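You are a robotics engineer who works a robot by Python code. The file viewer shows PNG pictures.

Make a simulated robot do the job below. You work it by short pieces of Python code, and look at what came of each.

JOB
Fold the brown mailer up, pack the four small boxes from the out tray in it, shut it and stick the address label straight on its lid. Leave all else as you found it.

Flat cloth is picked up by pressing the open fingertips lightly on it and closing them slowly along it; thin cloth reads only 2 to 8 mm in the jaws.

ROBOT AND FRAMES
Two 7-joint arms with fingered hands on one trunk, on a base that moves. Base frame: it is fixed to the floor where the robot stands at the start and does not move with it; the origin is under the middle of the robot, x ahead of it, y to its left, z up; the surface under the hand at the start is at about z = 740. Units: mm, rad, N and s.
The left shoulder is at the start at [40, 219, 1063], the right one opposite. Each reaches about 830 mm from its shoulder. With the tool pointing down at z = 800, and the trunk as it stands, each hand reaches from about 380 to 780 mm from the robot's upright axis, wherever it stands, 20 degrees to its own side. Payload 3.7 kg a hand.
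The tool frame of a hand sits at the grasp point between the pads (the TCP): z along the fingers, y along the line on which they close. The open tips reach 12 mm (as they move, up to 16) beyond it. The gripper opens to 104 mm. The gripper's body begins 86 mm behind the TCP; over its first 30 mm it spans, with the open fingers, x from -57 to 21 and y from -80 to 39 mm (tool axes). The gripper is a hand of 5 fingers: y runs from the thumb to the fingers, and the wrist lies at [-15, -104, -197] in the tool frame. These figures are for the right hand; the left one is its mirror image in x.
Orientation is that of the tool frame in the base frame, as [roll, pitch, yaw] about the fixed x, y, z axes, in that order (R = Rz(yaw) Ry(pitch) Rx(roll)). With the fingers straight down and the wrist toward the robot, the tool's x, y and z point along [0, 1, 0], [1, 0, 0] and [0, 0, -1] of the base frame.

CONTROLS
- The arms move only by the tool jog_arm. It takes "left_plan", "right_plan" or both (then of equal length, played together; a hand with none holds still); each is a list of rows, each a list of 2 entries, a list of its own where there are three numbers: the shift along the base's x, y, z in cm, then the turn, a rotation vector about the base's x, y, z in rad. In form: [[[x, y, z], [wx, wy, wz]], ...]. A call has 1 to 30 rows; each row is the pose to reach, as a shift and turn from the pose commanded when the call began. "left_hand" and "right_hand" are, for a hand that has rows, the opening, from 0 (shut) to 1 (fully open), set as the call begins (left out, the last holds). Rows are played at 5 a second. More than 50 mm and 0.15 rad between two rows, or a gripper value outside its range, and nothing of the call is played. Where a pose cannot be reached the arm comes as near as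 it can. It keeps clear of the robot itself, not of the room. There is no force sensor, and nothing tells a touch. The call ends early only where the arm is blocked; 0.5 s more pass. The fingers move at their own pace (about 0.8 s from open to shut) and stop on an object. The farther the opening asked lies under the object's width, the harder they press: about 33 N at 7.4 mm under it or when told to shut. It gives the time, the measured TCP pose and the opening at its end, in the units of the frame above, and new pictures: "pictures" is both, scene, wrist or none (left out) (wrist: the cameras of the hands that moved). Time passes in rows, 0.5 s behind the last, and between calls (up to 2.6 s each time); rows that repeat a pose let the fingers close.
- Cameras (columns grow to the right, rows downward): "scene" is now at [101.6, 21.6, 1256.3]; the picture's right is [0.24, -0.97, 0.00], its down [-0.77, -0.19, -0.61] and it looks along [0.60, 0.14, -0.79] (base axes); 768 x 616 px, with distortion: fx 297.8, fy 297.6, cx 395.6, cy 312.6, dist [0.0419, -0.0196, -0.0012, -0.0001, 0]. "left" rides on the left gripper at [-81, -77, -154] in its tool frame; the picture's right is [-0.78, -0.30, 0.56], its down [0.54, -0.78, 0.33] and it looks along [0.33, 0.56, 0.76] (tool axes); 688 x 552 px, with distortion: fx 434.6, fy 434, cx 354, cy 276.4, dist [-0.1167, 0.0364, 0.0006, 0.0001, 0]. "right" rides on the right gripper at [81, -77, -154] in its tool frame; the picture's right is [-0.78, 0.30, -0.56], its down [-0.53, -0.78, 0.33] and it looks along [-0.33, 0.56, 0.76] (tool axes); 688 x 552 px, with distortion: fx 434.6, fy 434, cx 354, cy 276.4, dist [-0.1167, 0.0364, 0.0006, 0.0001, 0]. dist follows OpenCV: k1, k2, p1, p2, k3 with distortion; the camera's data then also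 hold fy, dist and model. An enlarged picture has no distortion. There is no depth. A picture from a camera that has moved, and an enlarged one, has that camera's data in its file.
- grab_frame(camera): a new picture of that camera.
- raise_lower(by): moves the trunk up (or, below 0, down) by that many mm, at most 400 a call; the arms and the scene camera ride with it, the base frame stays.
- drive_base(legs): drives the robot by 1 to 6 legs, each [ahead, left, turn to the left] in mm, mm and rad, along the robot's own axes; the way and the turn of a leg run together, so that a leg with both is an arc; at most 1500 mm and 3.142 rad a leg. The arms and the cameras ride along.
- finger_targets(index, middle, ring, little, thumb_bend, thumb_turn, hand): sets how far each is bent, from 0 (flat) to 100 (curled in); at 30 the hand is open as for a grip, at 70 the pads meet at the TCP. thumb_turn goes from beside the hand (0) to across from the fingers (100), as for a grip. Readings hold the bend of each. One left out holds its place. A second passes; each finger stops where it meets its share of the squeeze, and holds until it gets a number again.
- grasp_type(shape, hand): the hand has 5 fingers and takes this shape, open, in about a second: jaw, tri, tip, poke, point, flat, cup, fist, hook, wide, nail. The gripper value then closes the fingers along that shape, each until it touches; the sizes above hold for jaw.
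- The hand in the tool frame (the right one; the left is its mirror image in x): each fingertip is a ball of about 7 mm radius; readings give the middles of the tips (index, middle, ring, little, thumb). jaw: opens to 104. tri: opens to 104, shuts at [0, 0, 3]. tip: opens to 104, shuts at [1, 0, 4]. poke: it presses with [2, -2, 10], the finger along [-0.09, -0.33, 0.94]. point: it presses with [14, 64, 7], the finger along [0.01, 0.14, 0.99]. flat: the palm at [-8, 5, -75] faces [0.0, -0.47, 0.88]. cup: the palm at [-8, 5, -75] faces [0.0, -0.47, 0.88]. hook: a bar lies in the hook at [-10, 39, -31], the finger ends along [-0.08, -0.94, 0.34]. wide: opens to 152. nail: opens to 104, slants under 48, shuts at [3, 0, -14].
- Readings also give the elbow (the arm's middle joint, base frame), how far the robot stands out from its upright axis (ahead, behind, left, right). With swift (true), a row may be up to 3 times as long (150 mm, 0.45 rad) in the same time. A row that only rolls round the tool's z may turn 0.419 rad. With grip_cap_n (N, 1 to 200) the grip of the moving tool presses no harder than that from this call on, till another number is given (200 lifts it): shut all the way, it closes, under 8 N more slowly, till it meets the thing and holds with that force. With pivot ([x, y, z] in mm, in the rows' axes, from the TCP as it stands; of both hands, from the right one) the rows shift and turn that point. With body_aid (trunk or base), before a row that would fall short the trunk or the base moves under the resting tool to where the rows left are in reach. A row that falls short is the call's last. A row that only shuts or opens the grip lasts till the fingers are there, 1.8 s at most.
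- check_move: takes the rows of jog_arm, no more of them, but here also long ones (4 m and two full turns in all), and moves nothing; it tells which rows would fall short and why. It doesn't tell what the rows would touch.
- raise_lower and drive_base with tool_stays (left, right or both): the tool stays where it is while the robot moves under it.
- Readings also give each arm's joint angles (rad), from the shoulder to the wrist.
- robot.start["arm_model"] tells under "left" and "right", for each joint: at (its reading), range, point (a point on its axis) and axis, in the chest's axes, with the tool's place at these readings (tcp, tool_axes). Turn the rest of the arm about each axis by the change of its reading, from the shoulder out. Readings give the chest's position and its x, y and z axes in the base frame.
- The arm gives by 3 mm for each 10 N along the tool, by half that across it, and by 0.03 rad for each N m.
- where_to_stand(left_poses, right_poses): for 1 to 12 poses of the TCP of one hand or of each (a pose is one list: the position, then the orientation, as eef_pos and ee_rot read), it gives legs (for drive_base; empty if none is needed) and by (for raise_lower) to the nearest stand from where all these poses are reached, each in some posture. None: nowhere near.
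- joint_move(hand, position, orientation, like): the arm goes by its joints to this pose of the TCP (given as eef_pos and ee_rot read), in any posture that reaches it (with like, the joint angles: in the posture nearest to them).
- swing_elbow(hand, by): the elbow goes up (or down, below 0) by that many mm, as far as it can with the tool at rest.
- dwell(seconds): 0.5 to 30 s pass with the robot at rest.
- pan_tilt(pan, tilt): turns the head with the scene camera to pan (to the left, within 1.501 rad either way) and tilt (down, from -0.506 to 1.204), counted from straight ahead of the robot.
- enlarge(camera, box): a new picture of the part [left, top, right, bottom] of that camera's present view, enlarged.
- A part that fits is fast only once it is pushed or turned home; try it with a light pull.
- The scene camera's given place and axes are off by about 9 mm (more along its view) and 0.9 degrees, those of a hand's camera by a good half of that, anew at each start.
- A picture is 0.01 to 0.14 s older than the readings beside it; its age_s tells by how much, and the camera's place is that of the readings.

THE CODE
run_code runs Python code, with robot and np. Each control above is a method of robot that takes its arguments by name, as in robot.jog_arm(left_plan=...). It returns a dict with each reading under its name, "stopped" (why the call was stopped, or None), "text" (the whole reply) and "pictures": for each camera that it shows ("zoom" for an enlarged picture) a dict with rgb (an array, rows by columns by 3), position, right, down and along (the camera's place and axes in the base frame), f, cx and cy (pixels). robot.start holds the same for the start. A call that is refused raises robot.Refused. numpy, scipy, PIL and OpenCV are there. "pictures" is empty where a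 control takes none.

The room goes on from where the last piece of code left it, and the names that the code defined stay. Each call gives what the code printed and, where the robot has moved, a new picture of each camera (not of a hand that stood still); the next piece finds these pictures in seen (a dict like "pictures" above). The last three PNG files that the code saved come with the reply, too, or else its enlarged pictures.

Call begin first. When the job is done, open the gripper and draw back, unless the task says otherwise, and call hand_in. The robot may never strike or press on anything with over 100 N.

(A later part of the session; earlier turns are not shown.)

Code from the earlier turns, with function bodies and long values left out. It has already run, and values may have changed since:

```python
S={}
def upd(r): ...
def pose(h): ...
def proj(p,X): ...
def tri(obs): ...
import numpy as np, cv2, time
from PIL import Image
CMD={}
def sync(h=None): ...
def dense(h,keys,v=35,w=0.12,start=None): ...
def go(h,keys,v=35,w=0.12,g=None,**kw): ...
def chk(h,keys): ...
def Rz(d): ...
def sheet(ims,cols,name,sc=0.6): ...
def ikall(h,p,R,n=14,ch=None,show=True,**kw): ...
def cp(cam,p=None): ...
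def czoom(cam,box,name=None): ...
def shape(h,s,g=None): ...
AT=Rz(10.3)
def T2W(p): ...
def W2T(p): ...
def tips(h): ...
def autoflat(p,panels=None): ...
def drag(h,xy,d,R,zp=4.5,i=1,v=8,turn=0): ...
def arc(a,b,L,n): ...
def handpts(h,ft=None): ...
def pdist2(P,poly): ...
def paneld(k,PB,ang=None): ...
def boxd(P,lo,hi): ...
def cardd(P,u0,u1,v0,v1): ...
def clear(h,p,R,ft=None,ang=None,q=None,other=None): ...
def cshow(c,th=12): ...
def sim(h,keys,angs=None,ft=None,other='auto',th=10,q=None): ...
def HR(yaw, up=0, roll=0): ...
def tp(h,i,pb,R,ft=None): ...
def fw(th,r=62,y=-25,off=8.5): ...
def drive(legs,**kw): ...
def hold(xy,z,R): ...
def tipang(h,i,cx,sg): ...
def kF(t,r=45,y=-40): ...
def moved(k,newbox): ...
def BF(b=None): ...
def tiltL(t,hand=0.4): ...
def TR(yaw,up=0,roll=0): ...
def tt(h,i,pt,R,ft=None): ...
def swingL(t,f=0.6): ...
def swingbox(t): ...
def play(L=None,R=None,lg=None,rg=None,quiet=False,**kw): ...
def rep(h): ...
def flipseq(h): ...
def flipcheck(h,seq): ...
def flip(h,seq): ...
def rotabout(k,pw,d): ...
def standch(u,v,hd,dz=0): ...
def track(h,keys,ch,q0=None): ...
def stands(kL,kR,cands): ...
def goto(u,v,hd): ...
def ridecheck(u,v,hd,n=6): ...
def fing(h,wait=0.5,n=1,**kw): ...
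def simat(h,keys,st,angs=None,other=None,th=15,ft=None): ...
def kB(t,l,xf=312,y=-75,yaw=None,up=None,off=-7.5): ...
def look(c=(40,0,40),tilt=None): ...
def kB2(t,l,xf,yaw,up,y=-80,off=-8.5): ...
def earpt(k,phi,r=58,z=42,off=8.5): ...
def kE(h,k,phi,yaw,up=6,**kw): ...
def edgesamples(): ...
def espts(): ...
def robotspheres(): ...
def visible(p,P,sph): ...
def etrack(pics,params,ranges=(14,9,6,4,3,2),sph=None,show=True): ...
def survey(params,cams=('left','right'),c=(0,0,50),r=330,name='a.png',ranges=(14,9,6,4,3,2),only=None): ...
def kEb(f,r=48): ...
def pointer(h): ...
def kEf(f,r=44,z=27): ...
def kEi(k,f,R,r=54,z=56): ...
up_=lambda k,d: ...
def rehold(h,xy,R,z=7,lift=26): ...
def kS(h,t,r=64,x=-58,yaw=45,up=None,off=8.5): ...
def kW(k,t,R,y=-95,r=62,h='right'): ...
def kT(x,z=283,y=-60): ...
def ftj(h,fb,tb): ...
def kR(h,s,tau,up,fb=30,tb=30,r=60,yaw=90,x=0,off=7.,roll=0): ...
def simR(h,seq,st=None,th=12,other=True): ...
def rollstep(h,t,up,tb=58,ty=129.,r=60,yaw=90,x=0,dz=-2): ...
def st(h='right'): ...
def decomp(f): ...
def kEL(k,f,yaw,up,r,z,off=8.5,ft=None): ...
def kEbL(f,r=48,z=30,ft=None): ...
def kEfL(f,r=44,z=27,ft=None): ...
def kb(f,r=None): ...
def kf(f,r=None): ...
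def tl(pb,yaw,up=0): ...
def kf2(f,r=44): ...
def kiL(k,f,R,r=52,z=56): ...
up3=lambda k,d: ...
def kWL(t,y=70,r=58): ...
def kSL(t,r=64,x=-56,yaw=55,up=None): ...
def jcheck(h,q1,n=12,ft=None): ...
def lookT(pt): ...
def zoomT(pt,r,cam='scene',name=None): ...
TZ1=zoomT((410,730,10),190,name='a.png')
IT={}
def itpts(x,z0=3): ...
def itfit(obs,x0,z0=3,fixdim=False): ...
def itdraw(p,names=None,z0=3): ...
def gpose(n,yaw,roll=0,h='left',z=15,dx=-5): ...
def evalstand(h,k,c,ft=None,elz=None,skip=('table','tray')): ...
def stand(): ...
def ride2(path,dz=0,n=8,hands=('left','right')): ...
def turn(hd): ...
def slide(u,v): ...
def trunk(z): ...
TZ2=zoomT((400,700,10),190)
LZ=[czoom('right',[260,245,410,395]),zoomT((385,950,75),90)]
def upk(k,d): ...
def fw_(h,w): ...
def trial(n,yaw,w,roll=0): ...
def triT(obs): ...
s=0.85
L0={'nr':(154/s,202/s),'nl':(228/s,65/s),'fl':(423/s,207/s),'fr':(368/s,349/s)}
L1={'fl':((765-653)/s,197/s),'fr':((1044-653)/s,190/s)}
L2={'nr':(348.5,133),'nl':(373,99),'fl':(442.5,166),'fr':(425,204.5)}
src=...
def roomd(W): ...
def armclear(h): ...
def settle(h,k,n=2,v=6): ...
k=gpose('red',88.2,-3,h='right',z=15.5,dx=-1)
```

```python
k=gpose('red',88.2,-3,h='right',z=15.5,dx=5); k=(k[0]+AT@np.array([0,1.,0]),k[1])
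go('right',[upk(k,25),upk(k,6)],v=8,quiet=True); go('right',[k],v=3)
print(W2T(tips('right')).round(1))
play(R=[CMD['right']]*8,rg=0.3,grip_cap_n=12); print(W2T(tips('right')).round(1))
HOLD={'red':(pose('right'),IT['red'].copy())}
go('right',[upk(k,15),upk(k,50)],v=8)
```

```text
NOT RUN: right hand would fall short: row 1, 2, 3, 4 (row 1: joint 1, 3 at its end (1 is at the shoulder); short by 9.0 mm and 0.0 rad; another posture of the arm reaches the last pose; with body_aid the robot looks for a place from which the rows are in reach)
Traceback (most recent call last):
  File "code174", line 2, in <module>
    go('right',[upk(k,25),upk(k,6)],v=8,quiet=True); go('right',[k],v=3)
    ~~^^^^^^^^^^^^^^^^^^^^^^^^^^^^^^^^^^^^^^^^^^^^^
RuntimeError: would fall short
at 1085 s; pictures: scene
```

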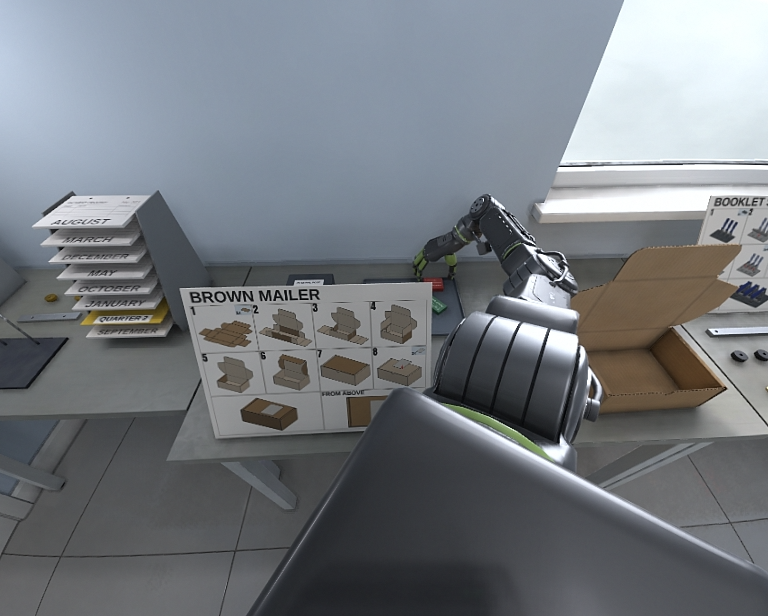

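```python
p,R=CMD['right']
for d in ([0,0,20],[0,0,60],[-40,0,100],[-100,30,170]):
    print(d,chk('right',[(p+AT@np.array(d,float),R)]).split('\n')[0][:260])
kk=(T2W([360,660,210]),TR(90,0))
o=ikall('right',*kk,n=20)
print(W2T(S['right_elbow']))
```

```text
[0, 0, 20] every row is in reach
[0, 0, 60] every row is in reach
[-40, 0, 100] every row is in reach
[-100, 30, 170] every row is in reach
  q 1.68 1.99 -1.58 1.52 2.08 -1.34 -1.08 margin 0.57 elbow [ 417.   39. 1120.] wrist [ 650.  214. 1147.]
  q 2.31 0.62 1.84 1.52 1.24 1.50 0.62 margin 0.51 elbow [ 437.  351. 1295.] wrist [ 650.  214. 1147.]
  q 2.30 0.62 1.84 1.52 -1.89 -1.51 -2.52 margin 0.48 elbow [ 438.  353. 1294.] wrist [ 650.  214. 1147.]
  q 0.59 2.11 -1.16 1.52 -0.35 0.99 1.62 margin 0.46 elbow [ 416.   78. 1258.] wrist [ 650.  214. 1147.]
  q -0.65 1.09 1.24 1.52 -1.44 1.70 2.18 margin 0.31 elbow [ 422.   76. 1025.] wrist [ 650.  214. 1147.]
  q -0.60 1.08 1.22 1.52 1.67 -1.73 -0.96 margin 0.28 elbow [ 423.   80. 1019.] wrist [ 650.  214. 1147.]
  q -0.34 2.38 -1.15 1.52 -2.39 -1.13 -2.28 margin 0.18 elbow [ 427.  241. 1336.] wrist [ 650.  214. 1147.]
[164.2 516.9 269.9]
at 1085 s; pictures: scene
```

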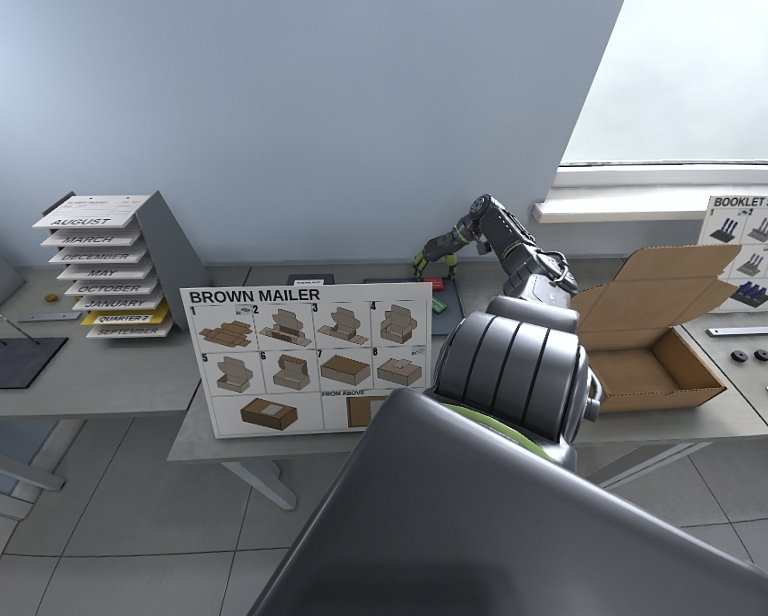

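```python
k=gpose('red',88.2,-3,h='right',z=15.5,dx=5); k=(k[0]+AT@np.array([0,1.,0]),k[1])
go('right',[upk(k,48)],v=8)
print(W2T(tips('right')).round(1))
def trunkby(d):
    r=upd(robot.raise_lower(by=float(d))); sync(); print('trunk',round(S['chest position'][2],1),r['stopped'],'R tcp',W2T(pose('right')[0]).round(1))
trunkby(-38)
print(W2T(tips('right')).round(1),armclear('right'))
Image.fromarray(itdraw(cp('right'))).save('a.png')
```

```text
NOT RUN: right hand would fall short: row 2, 3 (row 2: joint 1, 3 at its end (1 is at the shoulder); short by 8.0 mm and 0.0 rad; another posture of the arm reaches the last pose; with body_aid the robot looks for a place from which the rows are in reach)
Traceback (most recent call last):
  File "code176", line 2, in <module>
    go('right',[upk(k,48)],v=8)
    ~~^^^^^^^^^^^^^^^^^^^^^^^^^
RuntimeError: would fall short
at 1085 s; pictures: scene
```

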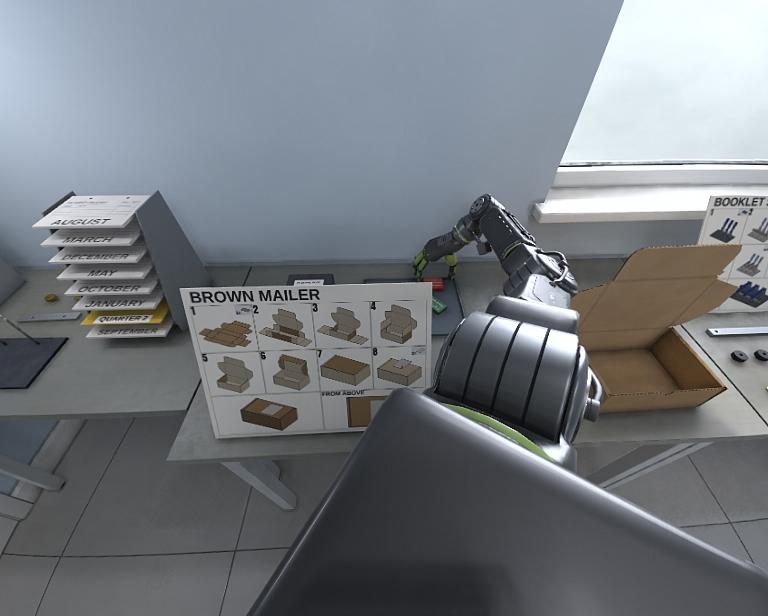

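```python
def trunkby(d):
    r=upd(robot.raise_lower(by=float(d))); sync(); print('trunk',round(S['chest position'][2],1),r['stopped'],'R tcp',W2T(pose('right')[0]).round(1))
trunkby(85)
p,R=CMD['right']
for d,v in (([0,0,60],30),([-40,0,100],35),([-40,20,100],35),([-60,40,120],35),([-20,40,40],30)):
    print(d,chk('right',dense('right',[(p+AT@np.array(d,float),R)],v=v)).split('\n')[0][:200])
GR={'purple':gpose('purple',101.5,h='right'),'purple11':gpose('purple',11.5,h='right'),'yellow':gpose('yellow',-3.8,h='right'),'green':gpose('green',39.6,h='right'),'red':gpose('red',88.2,-3,h='right',dx=5)}
z0=S['chest position'][2]
for c in [(-280,v,hd,z-z0) for v in (700,760) for hd in (35,45) for z in (1110,1160)]:
    r={g:evalstand('right',k,c,ftj('right',48,48)) for g,k in GR.items()}
    print(c[:3],c[3]+z0,{g:(x[:3]+(tuple(x[3][:3].round(1).tolist()),) if x else None) for g,x in r.items()})
```

```text
trunk 1221.8 None R tcp [454.6 631.  128.3]
[0, 0, 60] every row is in reach
[-40, 0, 100] every row is in reach
[-40, 20, 100] every row is in reach
[-60, 40, 120] every row is in reach
[-20, 40, 40] every row is in reach
(-280, 700, 35) 1110.0 {'purple': (0.57, 41, 'disp:middle', (1.0, 0.6, -0.9)), 'purple11': (0.81, 6, 'cardL:fore', (1.0, 0.7, -1.3)), 'yellow': (0.75, 33, 'dL:upper', (1.0, 0.9, -1.3)), 'green': (0.93, 19, 'dL:fore', (0.9, 1.2, -1.2)), 'red': (0.1, 54, 'dL:upper', (1.1, 0.7, -0.7))}
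(-280, 700, 35) 1160.0 {'purple': (0.4, 41, 'disp:middle', (1.0, 0.5, -0.8)), 'purple11': (0.9, -2, 'cardL:fore', (0.9, 0.7, -1.2)), 'yellow': (0.83, 27, 'cardL:fore', (0.9, 0.8, -1.2)), 'green': (1.03, 36, 'dL:fore', (0.8, 1.2, -1.2)), 'red': None}
(-280, 700, 45) 1110.0 {'purple': (0.81, 41, 'disp:middle', (0.8, 0.9, -0.8)), 'purple11': (0.82, 11, 'cardL:fore', (1.0, 1.0, -1.2)), 'yellow': (0.76, 37, 'cardL:fore', (0.9, 1.1, -1.2)), 'green': (0.82, 33, 'tuck:fore', (0.7, 1.5, -1.2)), 'red': (0.44, 22, 'dL:upper', (0.7, 1.1, -0.5))}
(-280, 700, 45) 1160.0 {'purple': (0.69, 41, 'disp:middle', (0.8, 0.9, -0.8)), 'purple11': (0.9, 5, 'cardL:fore', (0.8, 1.0, -1.2)), 'yellow': (0.85, 33, 'cardL:fore', (0.8, 1.1, -1.2)), 'green': (0.92, 49, 'tuck:fore', (0.6, 1.4, -1.2)), 'red': (0.24, 59, 'wall:wrist', (0.7, 0.9, -0.5))}
(-280, 760, 35) 1110.0 {'purple': (0.69, 41, 'disp:middle', (0.9, 0.8, -0.9)), 'purple11': (0.86, 2, 'cardL:fore', (1.0, 0.9, -1.3)), 'yellow': (0.81, 27, 'cardL:fore', (1.0, 1.0, -1.2)), 'green': (0.93, 40, 'dL:fore', (0.8, 1.4, -1.2)), 'red': (-0.06, 59, 'wall:wrist', (1.1, 0.8, -0.7))}
(-280, 760, 35) 1160.0 {'purple': (0.55, 41, 'disp:middle', (0.9, 0.7, -0.8)), 'purple11': (0.95, -7, 'cardL:fore', (0.9, 0.9, -1.2)), 'yellow': (0.89, 21, 'cardL:fore', (0.9, 1.0, -1.2)), 'green': (1.03, 55, 'dL:fore', (0.7, 1.3, -1.2)), 'red': None}
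(-280, 760, 45) 1110.0 {'purple': (0.86, 41, 'disp:middle', (0.7, 1.1, -0.7)), 'purple11': (0.77, 5, 'cardL:fore', (0.9, 1.2, -1.2)), 'yellow': (0.8, 29, 'cardL:fore', (0.9, 1.3, -1.2)), 'green': (0.84, 68, 'dL:fore', (0.7, 1.7, -1.3)), 'red': (0.35, 56, 'dL:upper', (0.6, 1.1, -0.5))}
(-280, 760, 45) 1160.0 {'purple': (0.77, 41, 'disp:middle', (0.6, 1.0, -0.7)), 'purple11': (0.87, 0, 'cardL:fore', (0.8, 1.1, -1.2)), 'yellow': (0.9, 26, 'cardL:fore', (0.7, 1.2, -1.2)), 'green': (0.94, 69, 'cardL:cam', (0.6, 1.6, -1.3)), 'red': (0.09, 59, 'wall:wrist', (0.7, 1.0, -0.4))}
at 1086 s; pictures: scene, right, left
```

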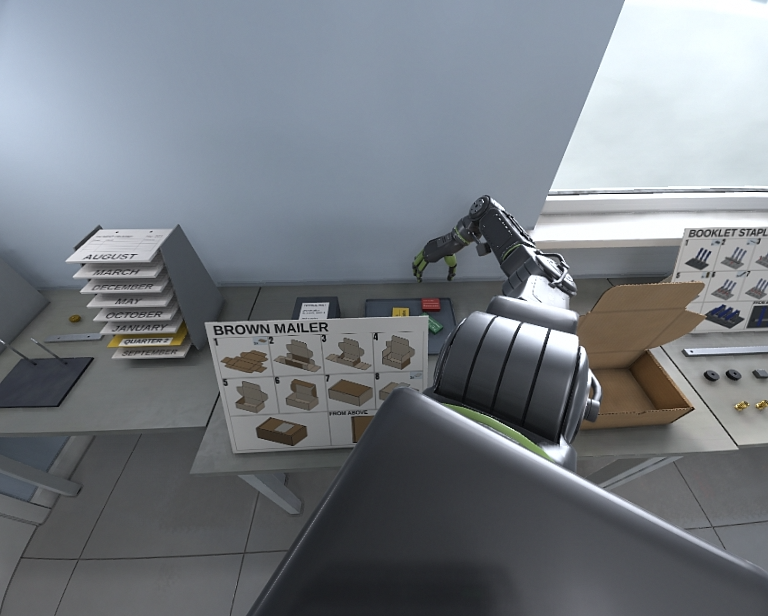

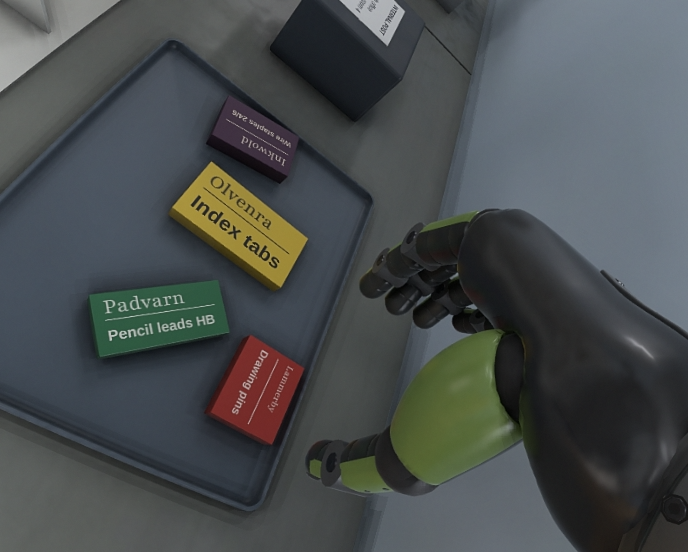

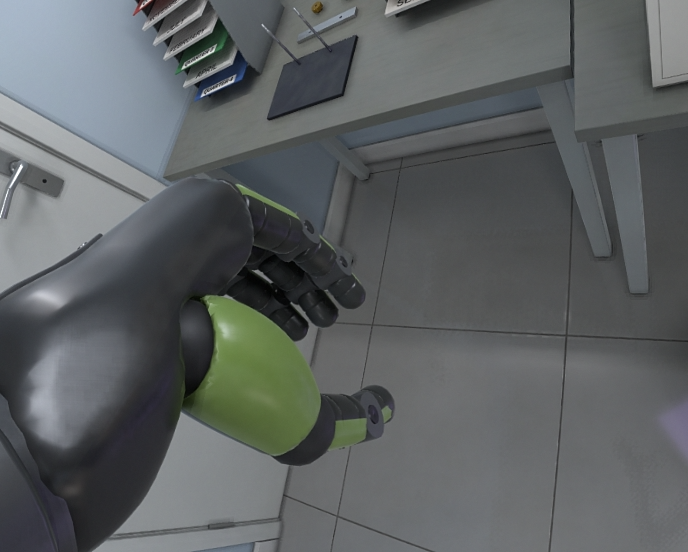

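```python
go('right',[(T2W([390,660,250]),TR(88,0)),(T2W([340,760,400]),TR(92,0))],v=35)
s=stand(); ride2([(s[0],s[1],44),(-282,735,44)])
turn(44); slide(-282,735)
go('right',[(T2W([370,770,330]),TR(90,0))],v=30); print(W2T(S['right_elbow']),armclear('right'))
```

```text
right B [218.7 516.2 401.1] err [-0.6  1.7  1.1] rot 0.4 w 73.5 q 2.54 1.78 -1.92 1.60 1.83 -1.68 -0.65
ride [(123, 'right tuck'), (164, 'right wall'), (179, 'right lid'), (181, 'right dL')]
drive None [-287.   764.1] head 43.9
drive None [-280.2  736.2] head 43.8
right B [248.7 527.2 331.3] err [-0.9  3.5  1.3] rot 0.2 w 73.6 q 2.13 1.28 -2.15 1.42 2.19 -1.08 -0.82
[176.9 459.2 527.3]
at 1094 s; pictures: scene, right, left
```

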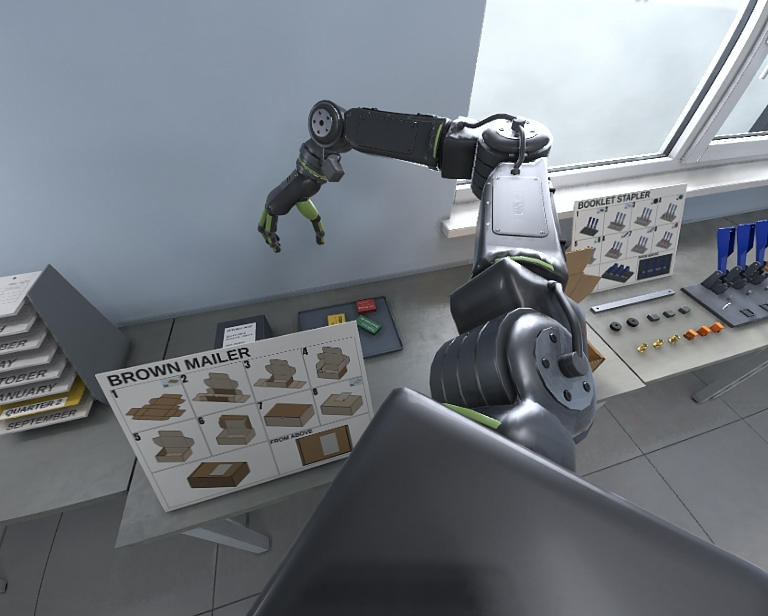

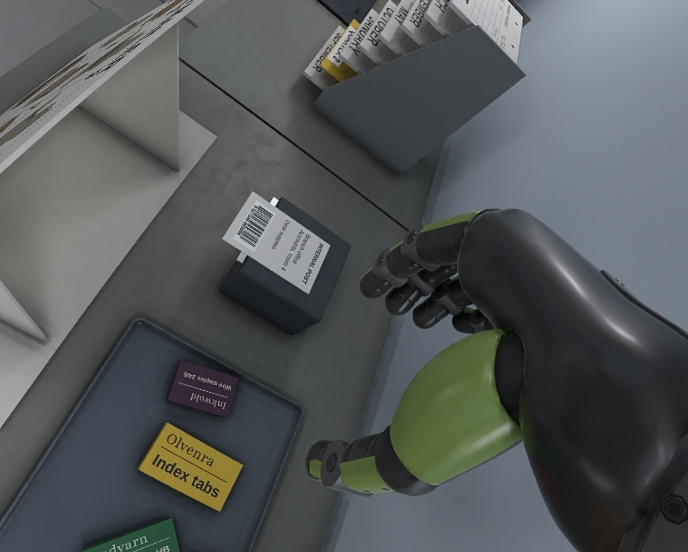

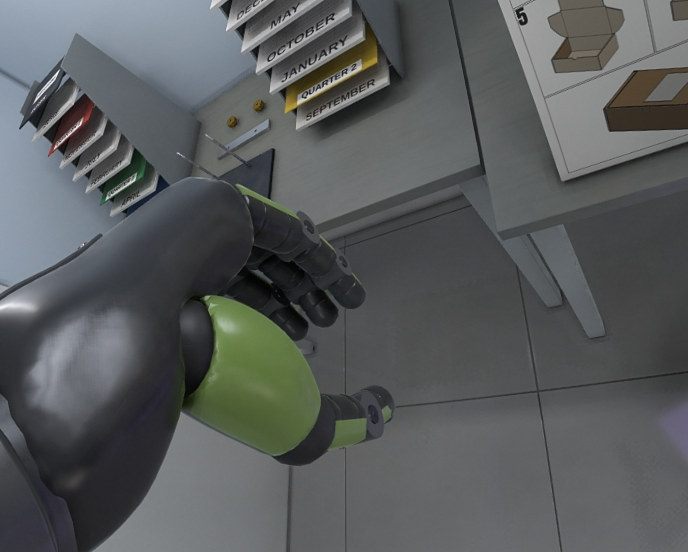

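```python
LZ.append(czoom('right',[200,170,380,340]))
trunkby(-100); print(armclear('right'),W2T(S['right_elbow']))
k=gpose('red',88.2,-3,h='right',z=15.5,dx=5); k=(k[0]+AT@np.array([0,1.,0]),k[1])
path=[(T2W([390,720,150]),TR(89,0)),upk(k,60),upk(k,24)]
sim('right',path+[k],th=3); print(chk('right',dense('right',path+[k],v=20)).split('\n')[0][:200])
go('right',path,v=20)
print(W2T(tips('right')).round(1),armclear('right'),W2T(S['right_elbow']))
Image.fromarray(itdraw(cp('right'))).save('a.png')
```

```text
trunk 1121.9 None R tcp [369.1 772.3 230.9]
 [177.9 456.3 429. ]
0 e0 m0.78 
1 e0 m0.77 
2 e0 m0.68 tray:25(index)
3 e0 m0.60 tray:1(index)
every row is in reach
right B [339.1 382.7  39. ] err [ 0.7 -1.1 -0.8] rot 0.4 w 73.6 q 1.33 1.20 -1.85 0.69 2.63 -1.08 -1.66
[[458.9 674.4  35.4]
 [475.4 674.3  36.2]
 [492.3 673.5  41.4]
 [506.1 675.   54.8]
 [462.2 587.3  35. ]] tray:24(thumb) [189.1 488.1 343.4]
at 1099 s; pictures: scene, right, left, a.png
```

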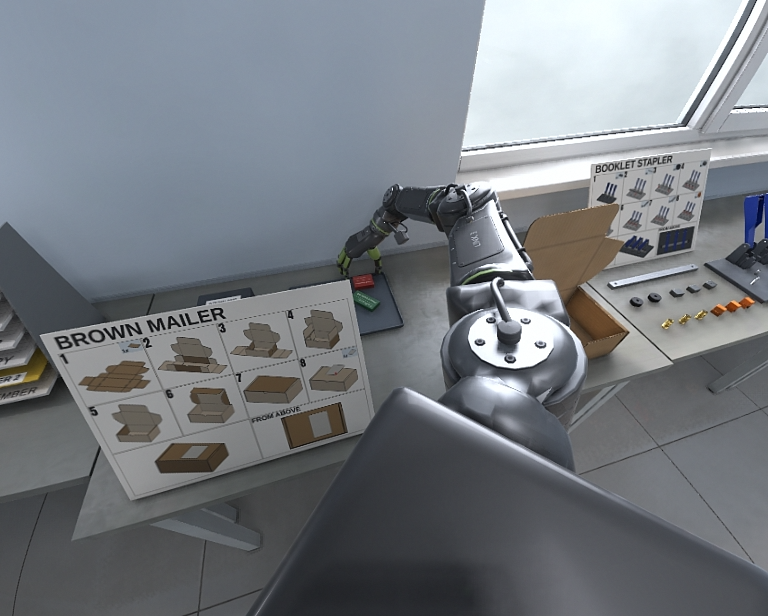

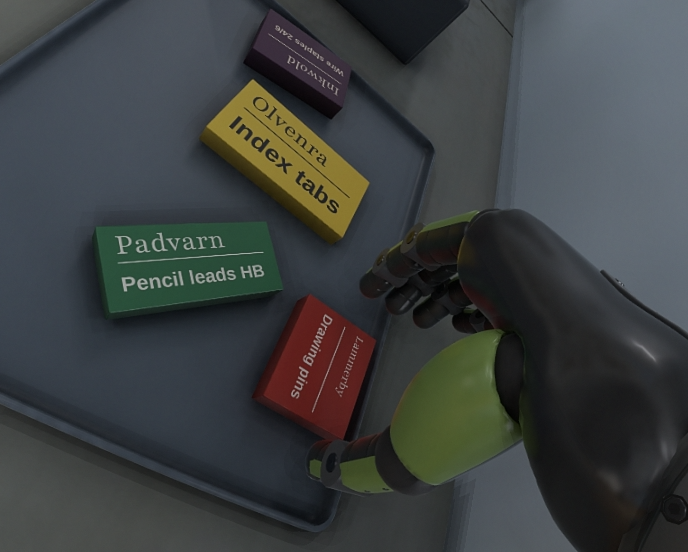

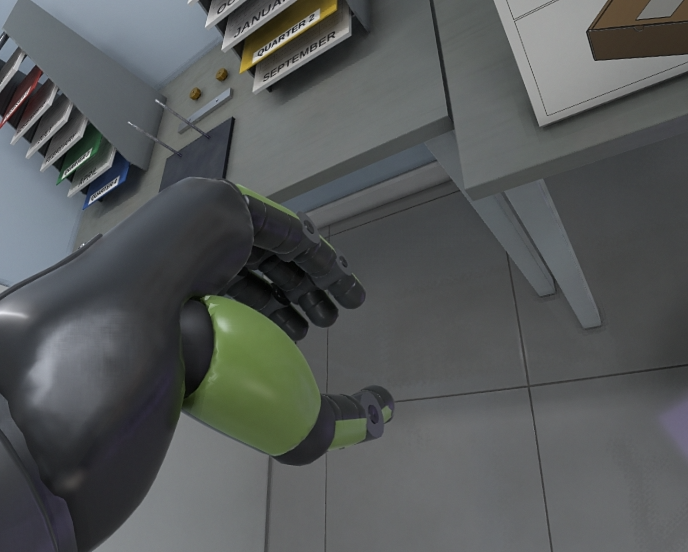

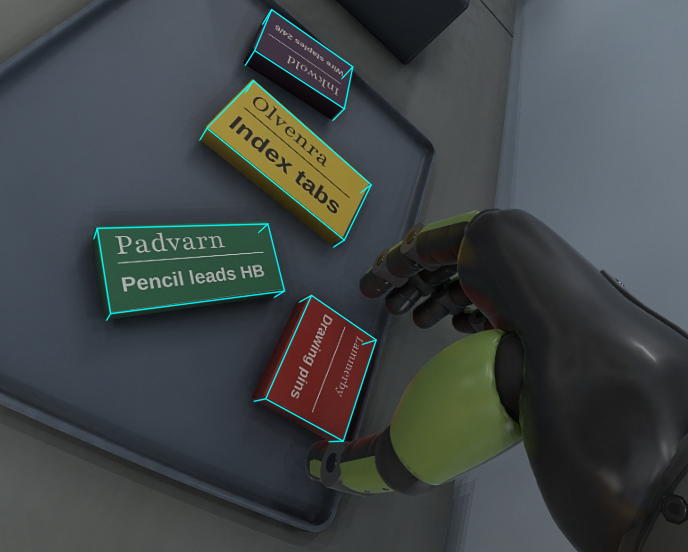

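```python
k=gpose('red',88.2,-2,h='right',z=16,dx=-9); k=(k[0]+AT@np.array([0,1.,0]),k[1])
go('right',[upk(k,22),upk(k,6)],v=8,quiet=True); go('right',[k],v=3)
print(W2T(tips('right')).round(1))
play(R=[CMD['right']]*8,rg=0.3,grip_cap_n=12); print(W2T(tips('right')).round(1))
HOLD={'red':(pose('right'),IT['red'].copy())}
go('right',[upk(k,15),upk(k,50)],v=8)
```

```text
right B [324.2 384.4  15.3] err [-0.3 -0.1 -0.4] rot 0.1 w 73.5 q 1.15 1.21 -1.64 0.74 2.54 -1.05 -1.64
[[443.8 675.8  11.5]
 [460.3 675.7  12.1]
 [477.4 674.9  17. ]
 [491.3 676.5  30.2]
 [447.1 588.6  11.6]]
right B [322.9 384.   14.8] err [-1.6 -0.6 -0.9] rot 0.2 w 48.6 q 1.15 1.21 -1.64 0.74 2.54 -1.04 -1.64
[[442.1 664.8  11.4]
 [459.2 662.4  11.1]
 [474.6 662.8  15.4]
 [488.9 658.2  28.2]
 [445.  597.1  11.9]]
right B [324.4 384.4  64. ] err [-0.1 -0.2 -1.7] rot 0.1 w 48.2 q 1.27 1.30 -1.62 0.87 2.41 -1.09 -1.51
at 1104 s; pictures: scene, right
```

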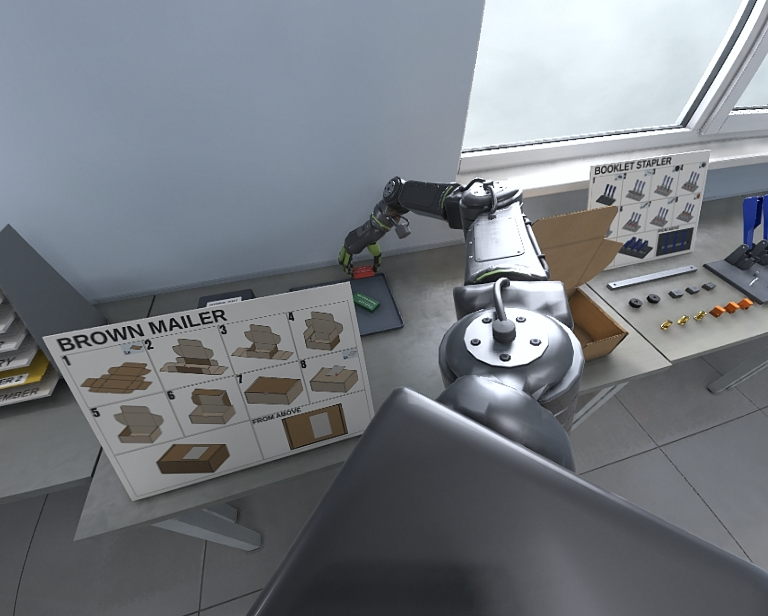

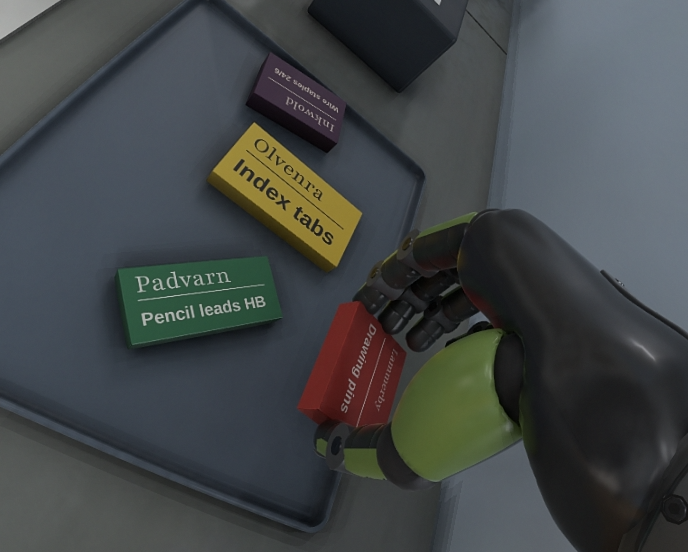

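```python
z1=czoom('right',[260,250,500,490]); z2=zoomT((455,630,60),70)
sheet([z1['rgb'],z2['rgb']],2,'a.png',sc=1)
print(S['right_fingertips'],S['right_bend'])
```

```text
[[5.8, 32.5, 3.2], [-11.3, 30.6, 4.2], [-27.3, 28.1, -0.5], [-41.7, 27.3, -11.9], [0.4, -34.4, 3.2]] [51.0, 51.0, 54.0, 57.0, 51.0, 100.0]
at 1104 s; pictures: a.png
```

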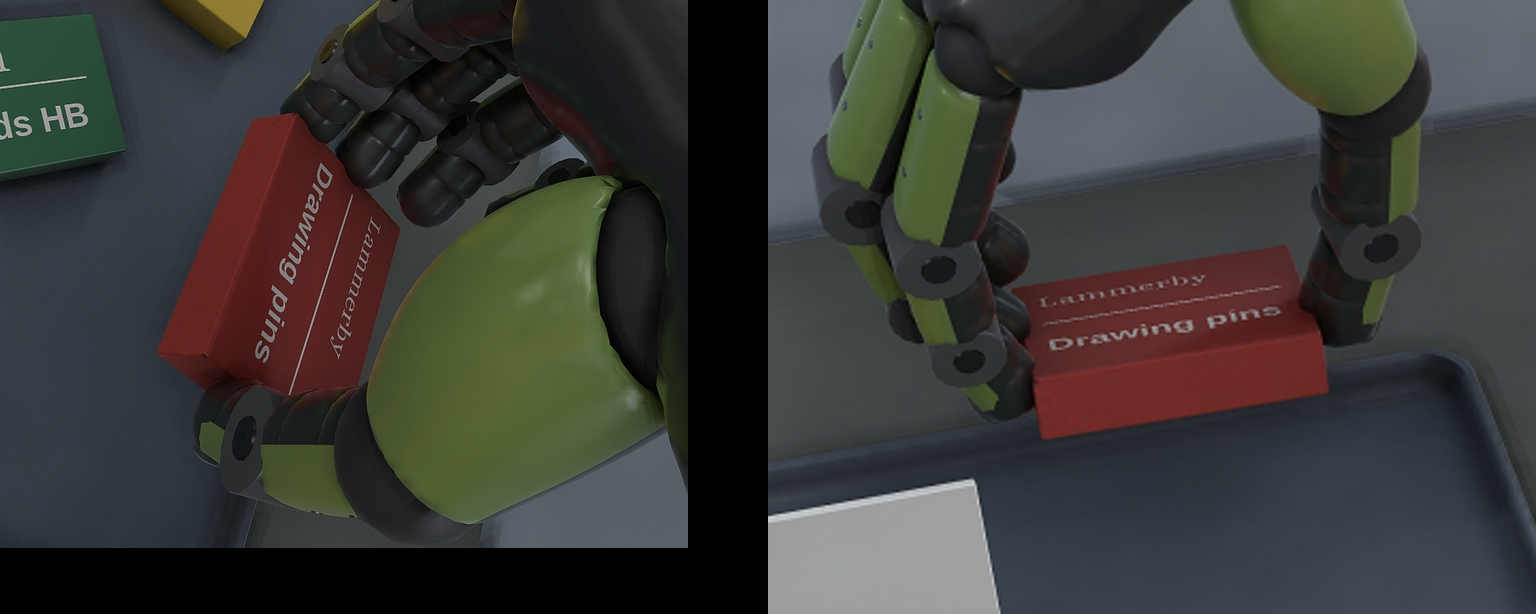

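```python
k2=(k[0]+AT@np.array([-7,-6,0.]),k[1])
go('right',[upk(k2,22)],v=6,quiet=True); go('right',[upk(k2,0)],v=2)
play(R=[CMD['right']]*6,rg=66/104,quiet=True)
go('right',[upk(k2,22)],v=5,quiet=True)
z1=czoom('right',[200,220,480,470]); Image.fromarray(z1['rgb']).save('a.png')
```

```text
right B [316.  379.5  23.1] err [-1.3  0.7  7.4] rot 1.2 w 48.8 q 1.12 1.26 -1.58 0.82 2.52 -1.02 -1.63
at 1112 s; pictures: scene, right, a.png
```

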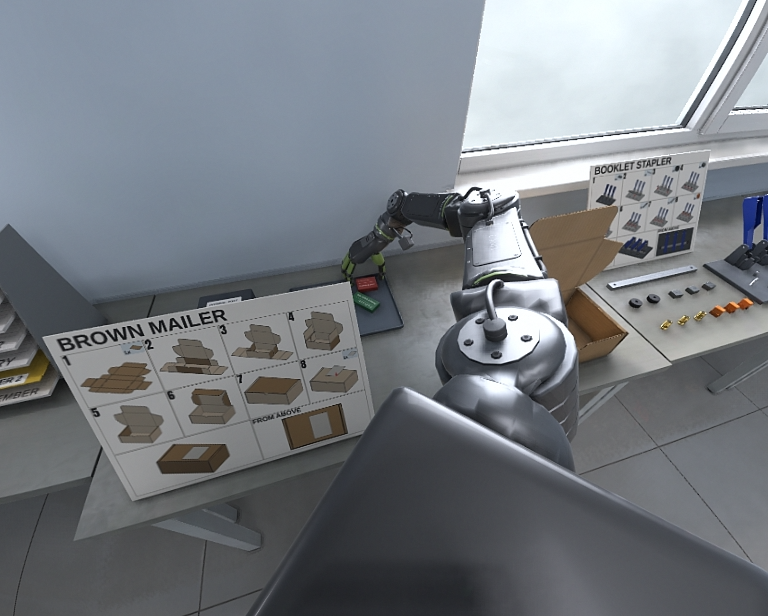

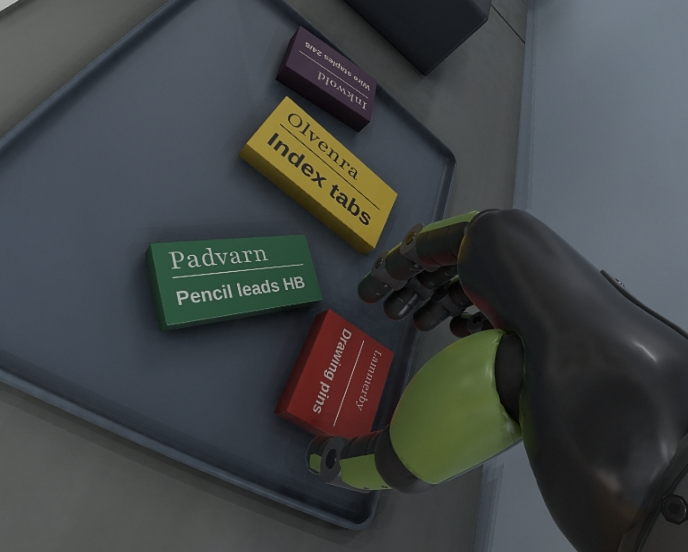

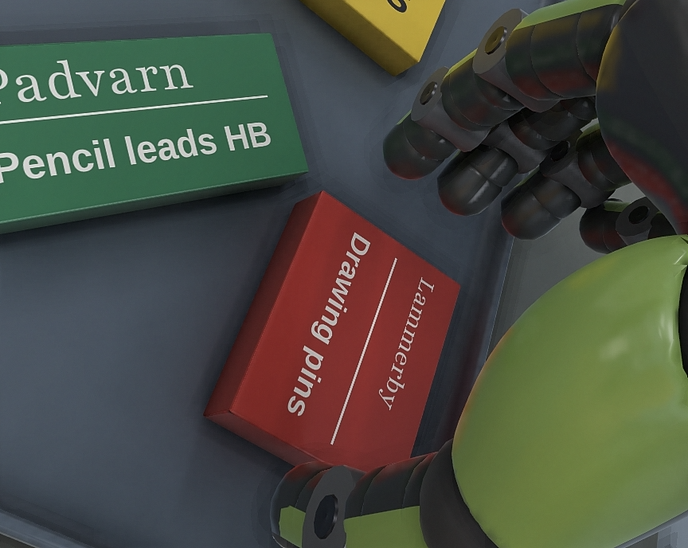

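```python
IT['red'],e=itfit([(z1,3,(323,190)),(z1,0,(460,282)),(z1,2,(230,411)),(z1,6,(203,415)),(z1,7,(294,205))],IT['red'],fixdim=True); print(IT['red'].round(1),e)
k=gpose('red',IT['red'][2]+90,-1,h='right',z=15,dx=-3)
play(R=[CMD['right']]*3,rg=68/104,quiet=True)
go('right',[upk(k,20),upk(k,3)],v=6,quiet=True)
for d in (0,-1.5,-3,-4.5):
    go('right',[upk(k,d)],v=3,quiet=True); print(d,(W2T(pose('right')[0])-W2T(CMD['right'][0])).round(1),W2T(tips('right'))[:,2].round(1))
print(W2T(tips('right')).round(1))
```

```text
[447.8 625.6  -2.5  44.1  56.1  12.4] 2.76645413566348
0 [-0.7 -0.4  1.9] [13.  13.5 18.2 30.  13.9]
-1.5 [-0.6 -0.5  3.1] [12.7 13.2 17.8 29.6 14.2]
-3 [-0.6 -0.2  4.6] [12.6 13.1 17.8 29.7 13.4]
-4.5 [-0.4  0.8  4.6] [10.9 11.7 16.6 28.5 11.1]
[[439.4 668.3  10.9]
 [456.5 666.6  11.7]
 [474.1 666.6  16.6]
 [488.1 668.6  28.5]
 [443.2 583.5  11.1]]
at 1116 s; pictures: scene, right
```

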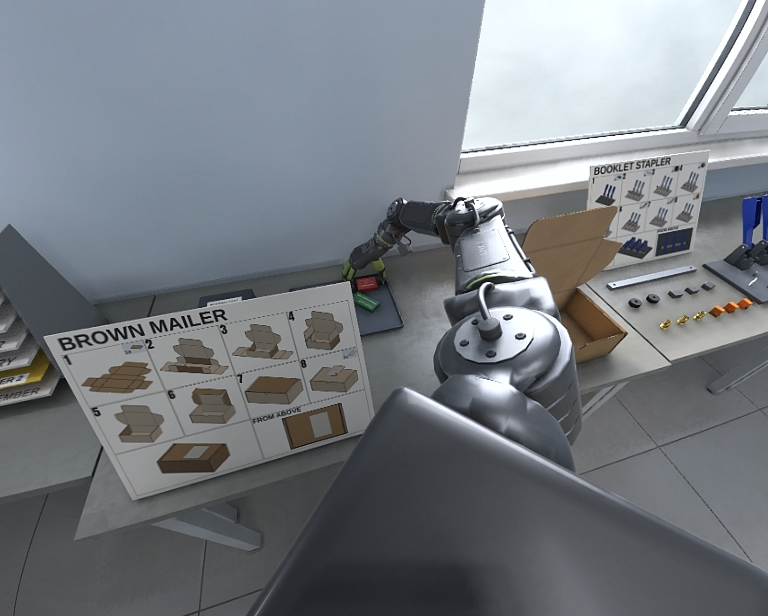

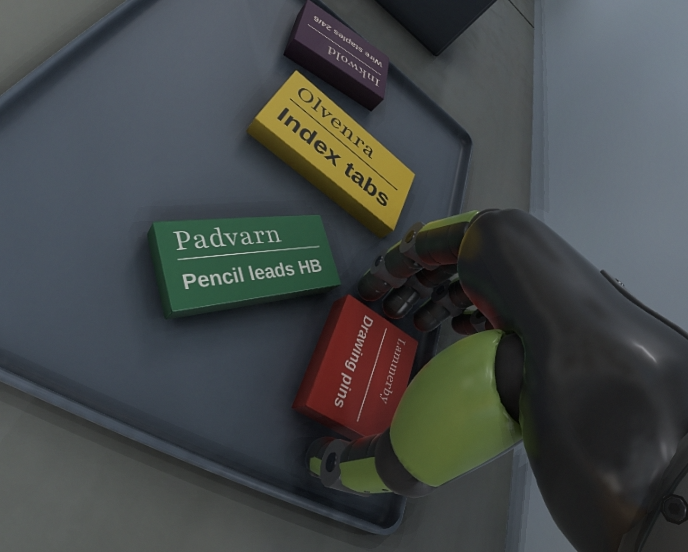

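```python
go('right',[upk(k,30)],v=8,quiet=True)
shape('right','tri',70/104); print(S['right_fingertips'],S['right_grip_width'])
k=gpose('red',IT['red'][2]+90,0,h='right',z=14.5,dx=-2); k=(k[0]+AT@np.array([1,0,0.]),k[1])
go('right',[upk(k,20),upk(k,3)],v=6,quiet=True); go('right',[k],v=2); print(W2T(tips('right')).round(1))
play(R=[CMD['right']]*8,rg=0.3,grip_cap_n=14); print(W2T(tips('right')).round(1))
HOLD={'red':(pose('right'),IT['red'].copy())}
go('right',[upk(k,10),upk(k,30)],v=5)
z1=czoom('right',[260,250,500,490]); z2=zoomT((450,625,35),70)
sheet([z1['rgb'],z2['rgb']],2,'a.png',sc=1)
```

```text
[[9.1, 42.1, 3.9], [-7.9, 41.9, 4.2], [-25.2, -7.3, -55.8], [-36.2, -7.8, -62.9], [0.1, -42.7, 2.5]] 69.2
right B [322.3 377.4  16.3] err [-0.3 -0.2  1.8] rot 0.4 w 68.9 q 1.08 1.19 -1.51 0.68 2.49 -1.12 -1.62
[[439.1 668.   12.6]
 [456.1 667.1  12.3]
 [471.3 616.9  72.1]
 [482.2 615.9  79.2]
 [444.6 582.9  13.6]]
right B [322.  377.3  16.7] err [-0.7 -0.2  2.2] rot 0.4 w 48.4 q 1.08 1.19 -1.51 0.68 2.48 -1.12 -1.62
[[439.6 657.1  12.3]
 [456.4 655.7  12.3]
 [471.7 618.9  81. ]
 [482.1 617.3  87.3]
 [444.3 590.4  12.7]]
right B [322.7 377.5  44.6] err [ 0.1 -0.1  0.1] rot 0.3 w 48.7 q 1.15 1.25 -1.50 0.76 2.42 -1.14 -1.55
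at 1127 s; pictures: scene, right, a.png
```

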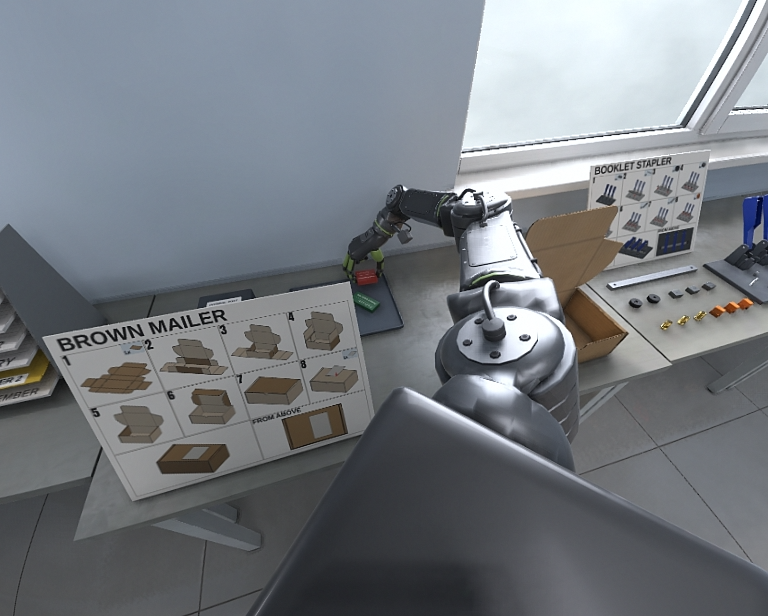

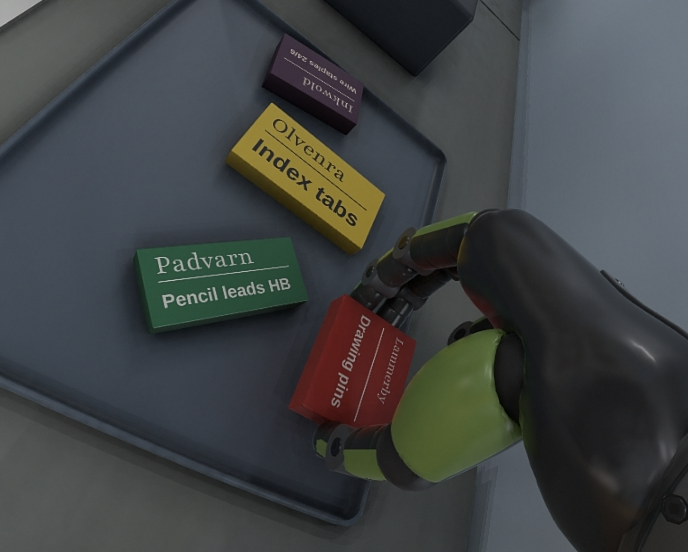

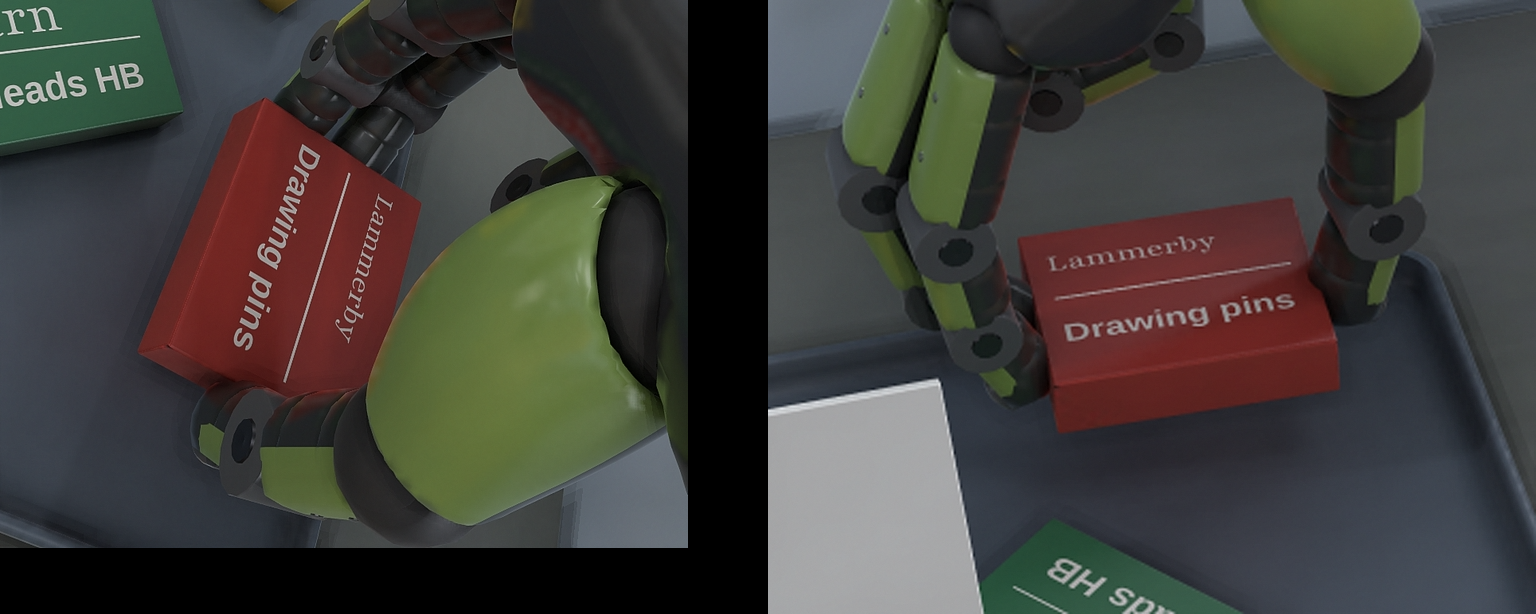

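```python
kc=(T2W([205,585,165]),TR(45,0))
path=[upk(k,110),(T2W([330,590,165]),TR(70,0)),kc]
sim('right',path); go('right',path,v=20,w=0.08); print(armclear('right'),W2T(S['right_elbow']))
s=stand(); print(s)
d=Rz(s[2]+68)@np.array([470,0,0]); kl=(T2W([s[0]+d[0],s[1]+d[1],190]),TR(s[2]+10,0))
print(chk('left',[kl]).split('\n')[0][:200]); go('left',[kl],v=30)
ride2([(s[0],s[1],5),(-330,600,5)])
```

```text
0 e0 m0.70 
1 e0 m0.67 
2 e0 m0.13 
right B [ 78.5 341.6 165.5] err [-1.4 -1.4  0.5] rot 0.7 w 48.7 q 1.26 2.28 -1.52 2.38 1.51 -0.65 0.12
 [-56.1 297.5 440.3]
[-280.3  736.2   43.9]
left hand would fall short: row 1 (row 1: joint 4 at its end (1 is at the shoulder); short by 171.0 mm and 0.401 rad; the last pose is in reach with the trunk moved by -100.0 mm; with body_aid the rob
NOT RUN: left hand would fall short: row 4, 5, 6, 7, 8, 9 (row 4: joint 4 at its end (1 is at the shoulder); short by 26.0 mm and 0.07 rad; the last pose is in reach with the trunk moved by -100.0 mm; with body_aid the robot looks for a place from which the rows are in reach)
Traceback (most recent call last):
  File "code185", line 6, in <module>
    print(chk('left',[kl]).split('\n')[0][:200]); go('left',[kl],v=30)
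                                                  ~~^^^^^^^^^^^^^^^^^^
RuntimeError: would fall short
at 1131 s; pictures: scene, right
```

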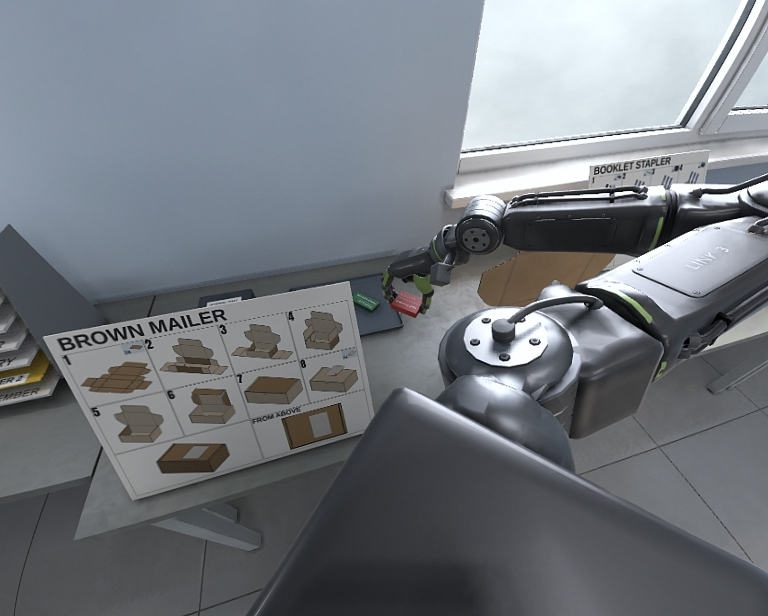

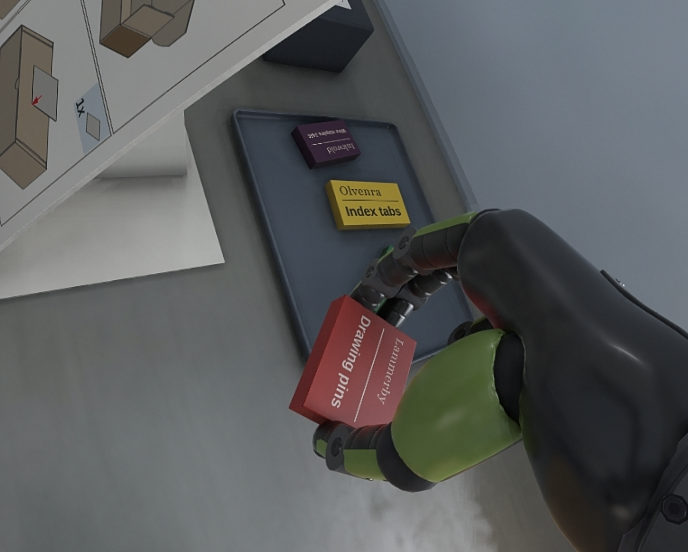

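```python
s=stand(); d=Rz(s[2]+60)@np.array([610,0,0]); kl=(T2W([s[0]+d[0],s[1]+d[1],200]),TR(s[2]+0,0))
print(chk('left',dense('left',[kl],v=30)).split('\n')[0][:200]); go('left',[kl],v=30)
if ride2([(-330,620,s[2]),(-330,620,5)])>30 or True:
    ride2([(-330,700,s[2]),(-330,700,5),(-330,600,5)])
```

```text
every row is in reach
left B [-536.5 1101.8  200.8] err [-3.8 -0.5  0.8] rot 0.1 w 37.6 q 1.31 2.06 -1.36 2.00 1.72 -0.87 -0.08
ride [(28, 'right dL'), (50, 'right lid'), (50, 'right tuck'), (72, 'right F')]
ride [(54, 'right dL'), (72, 'right F'), (72, 'right SL'), (72, 'right TL')]
at 1134 s; pictures: scene, left
```

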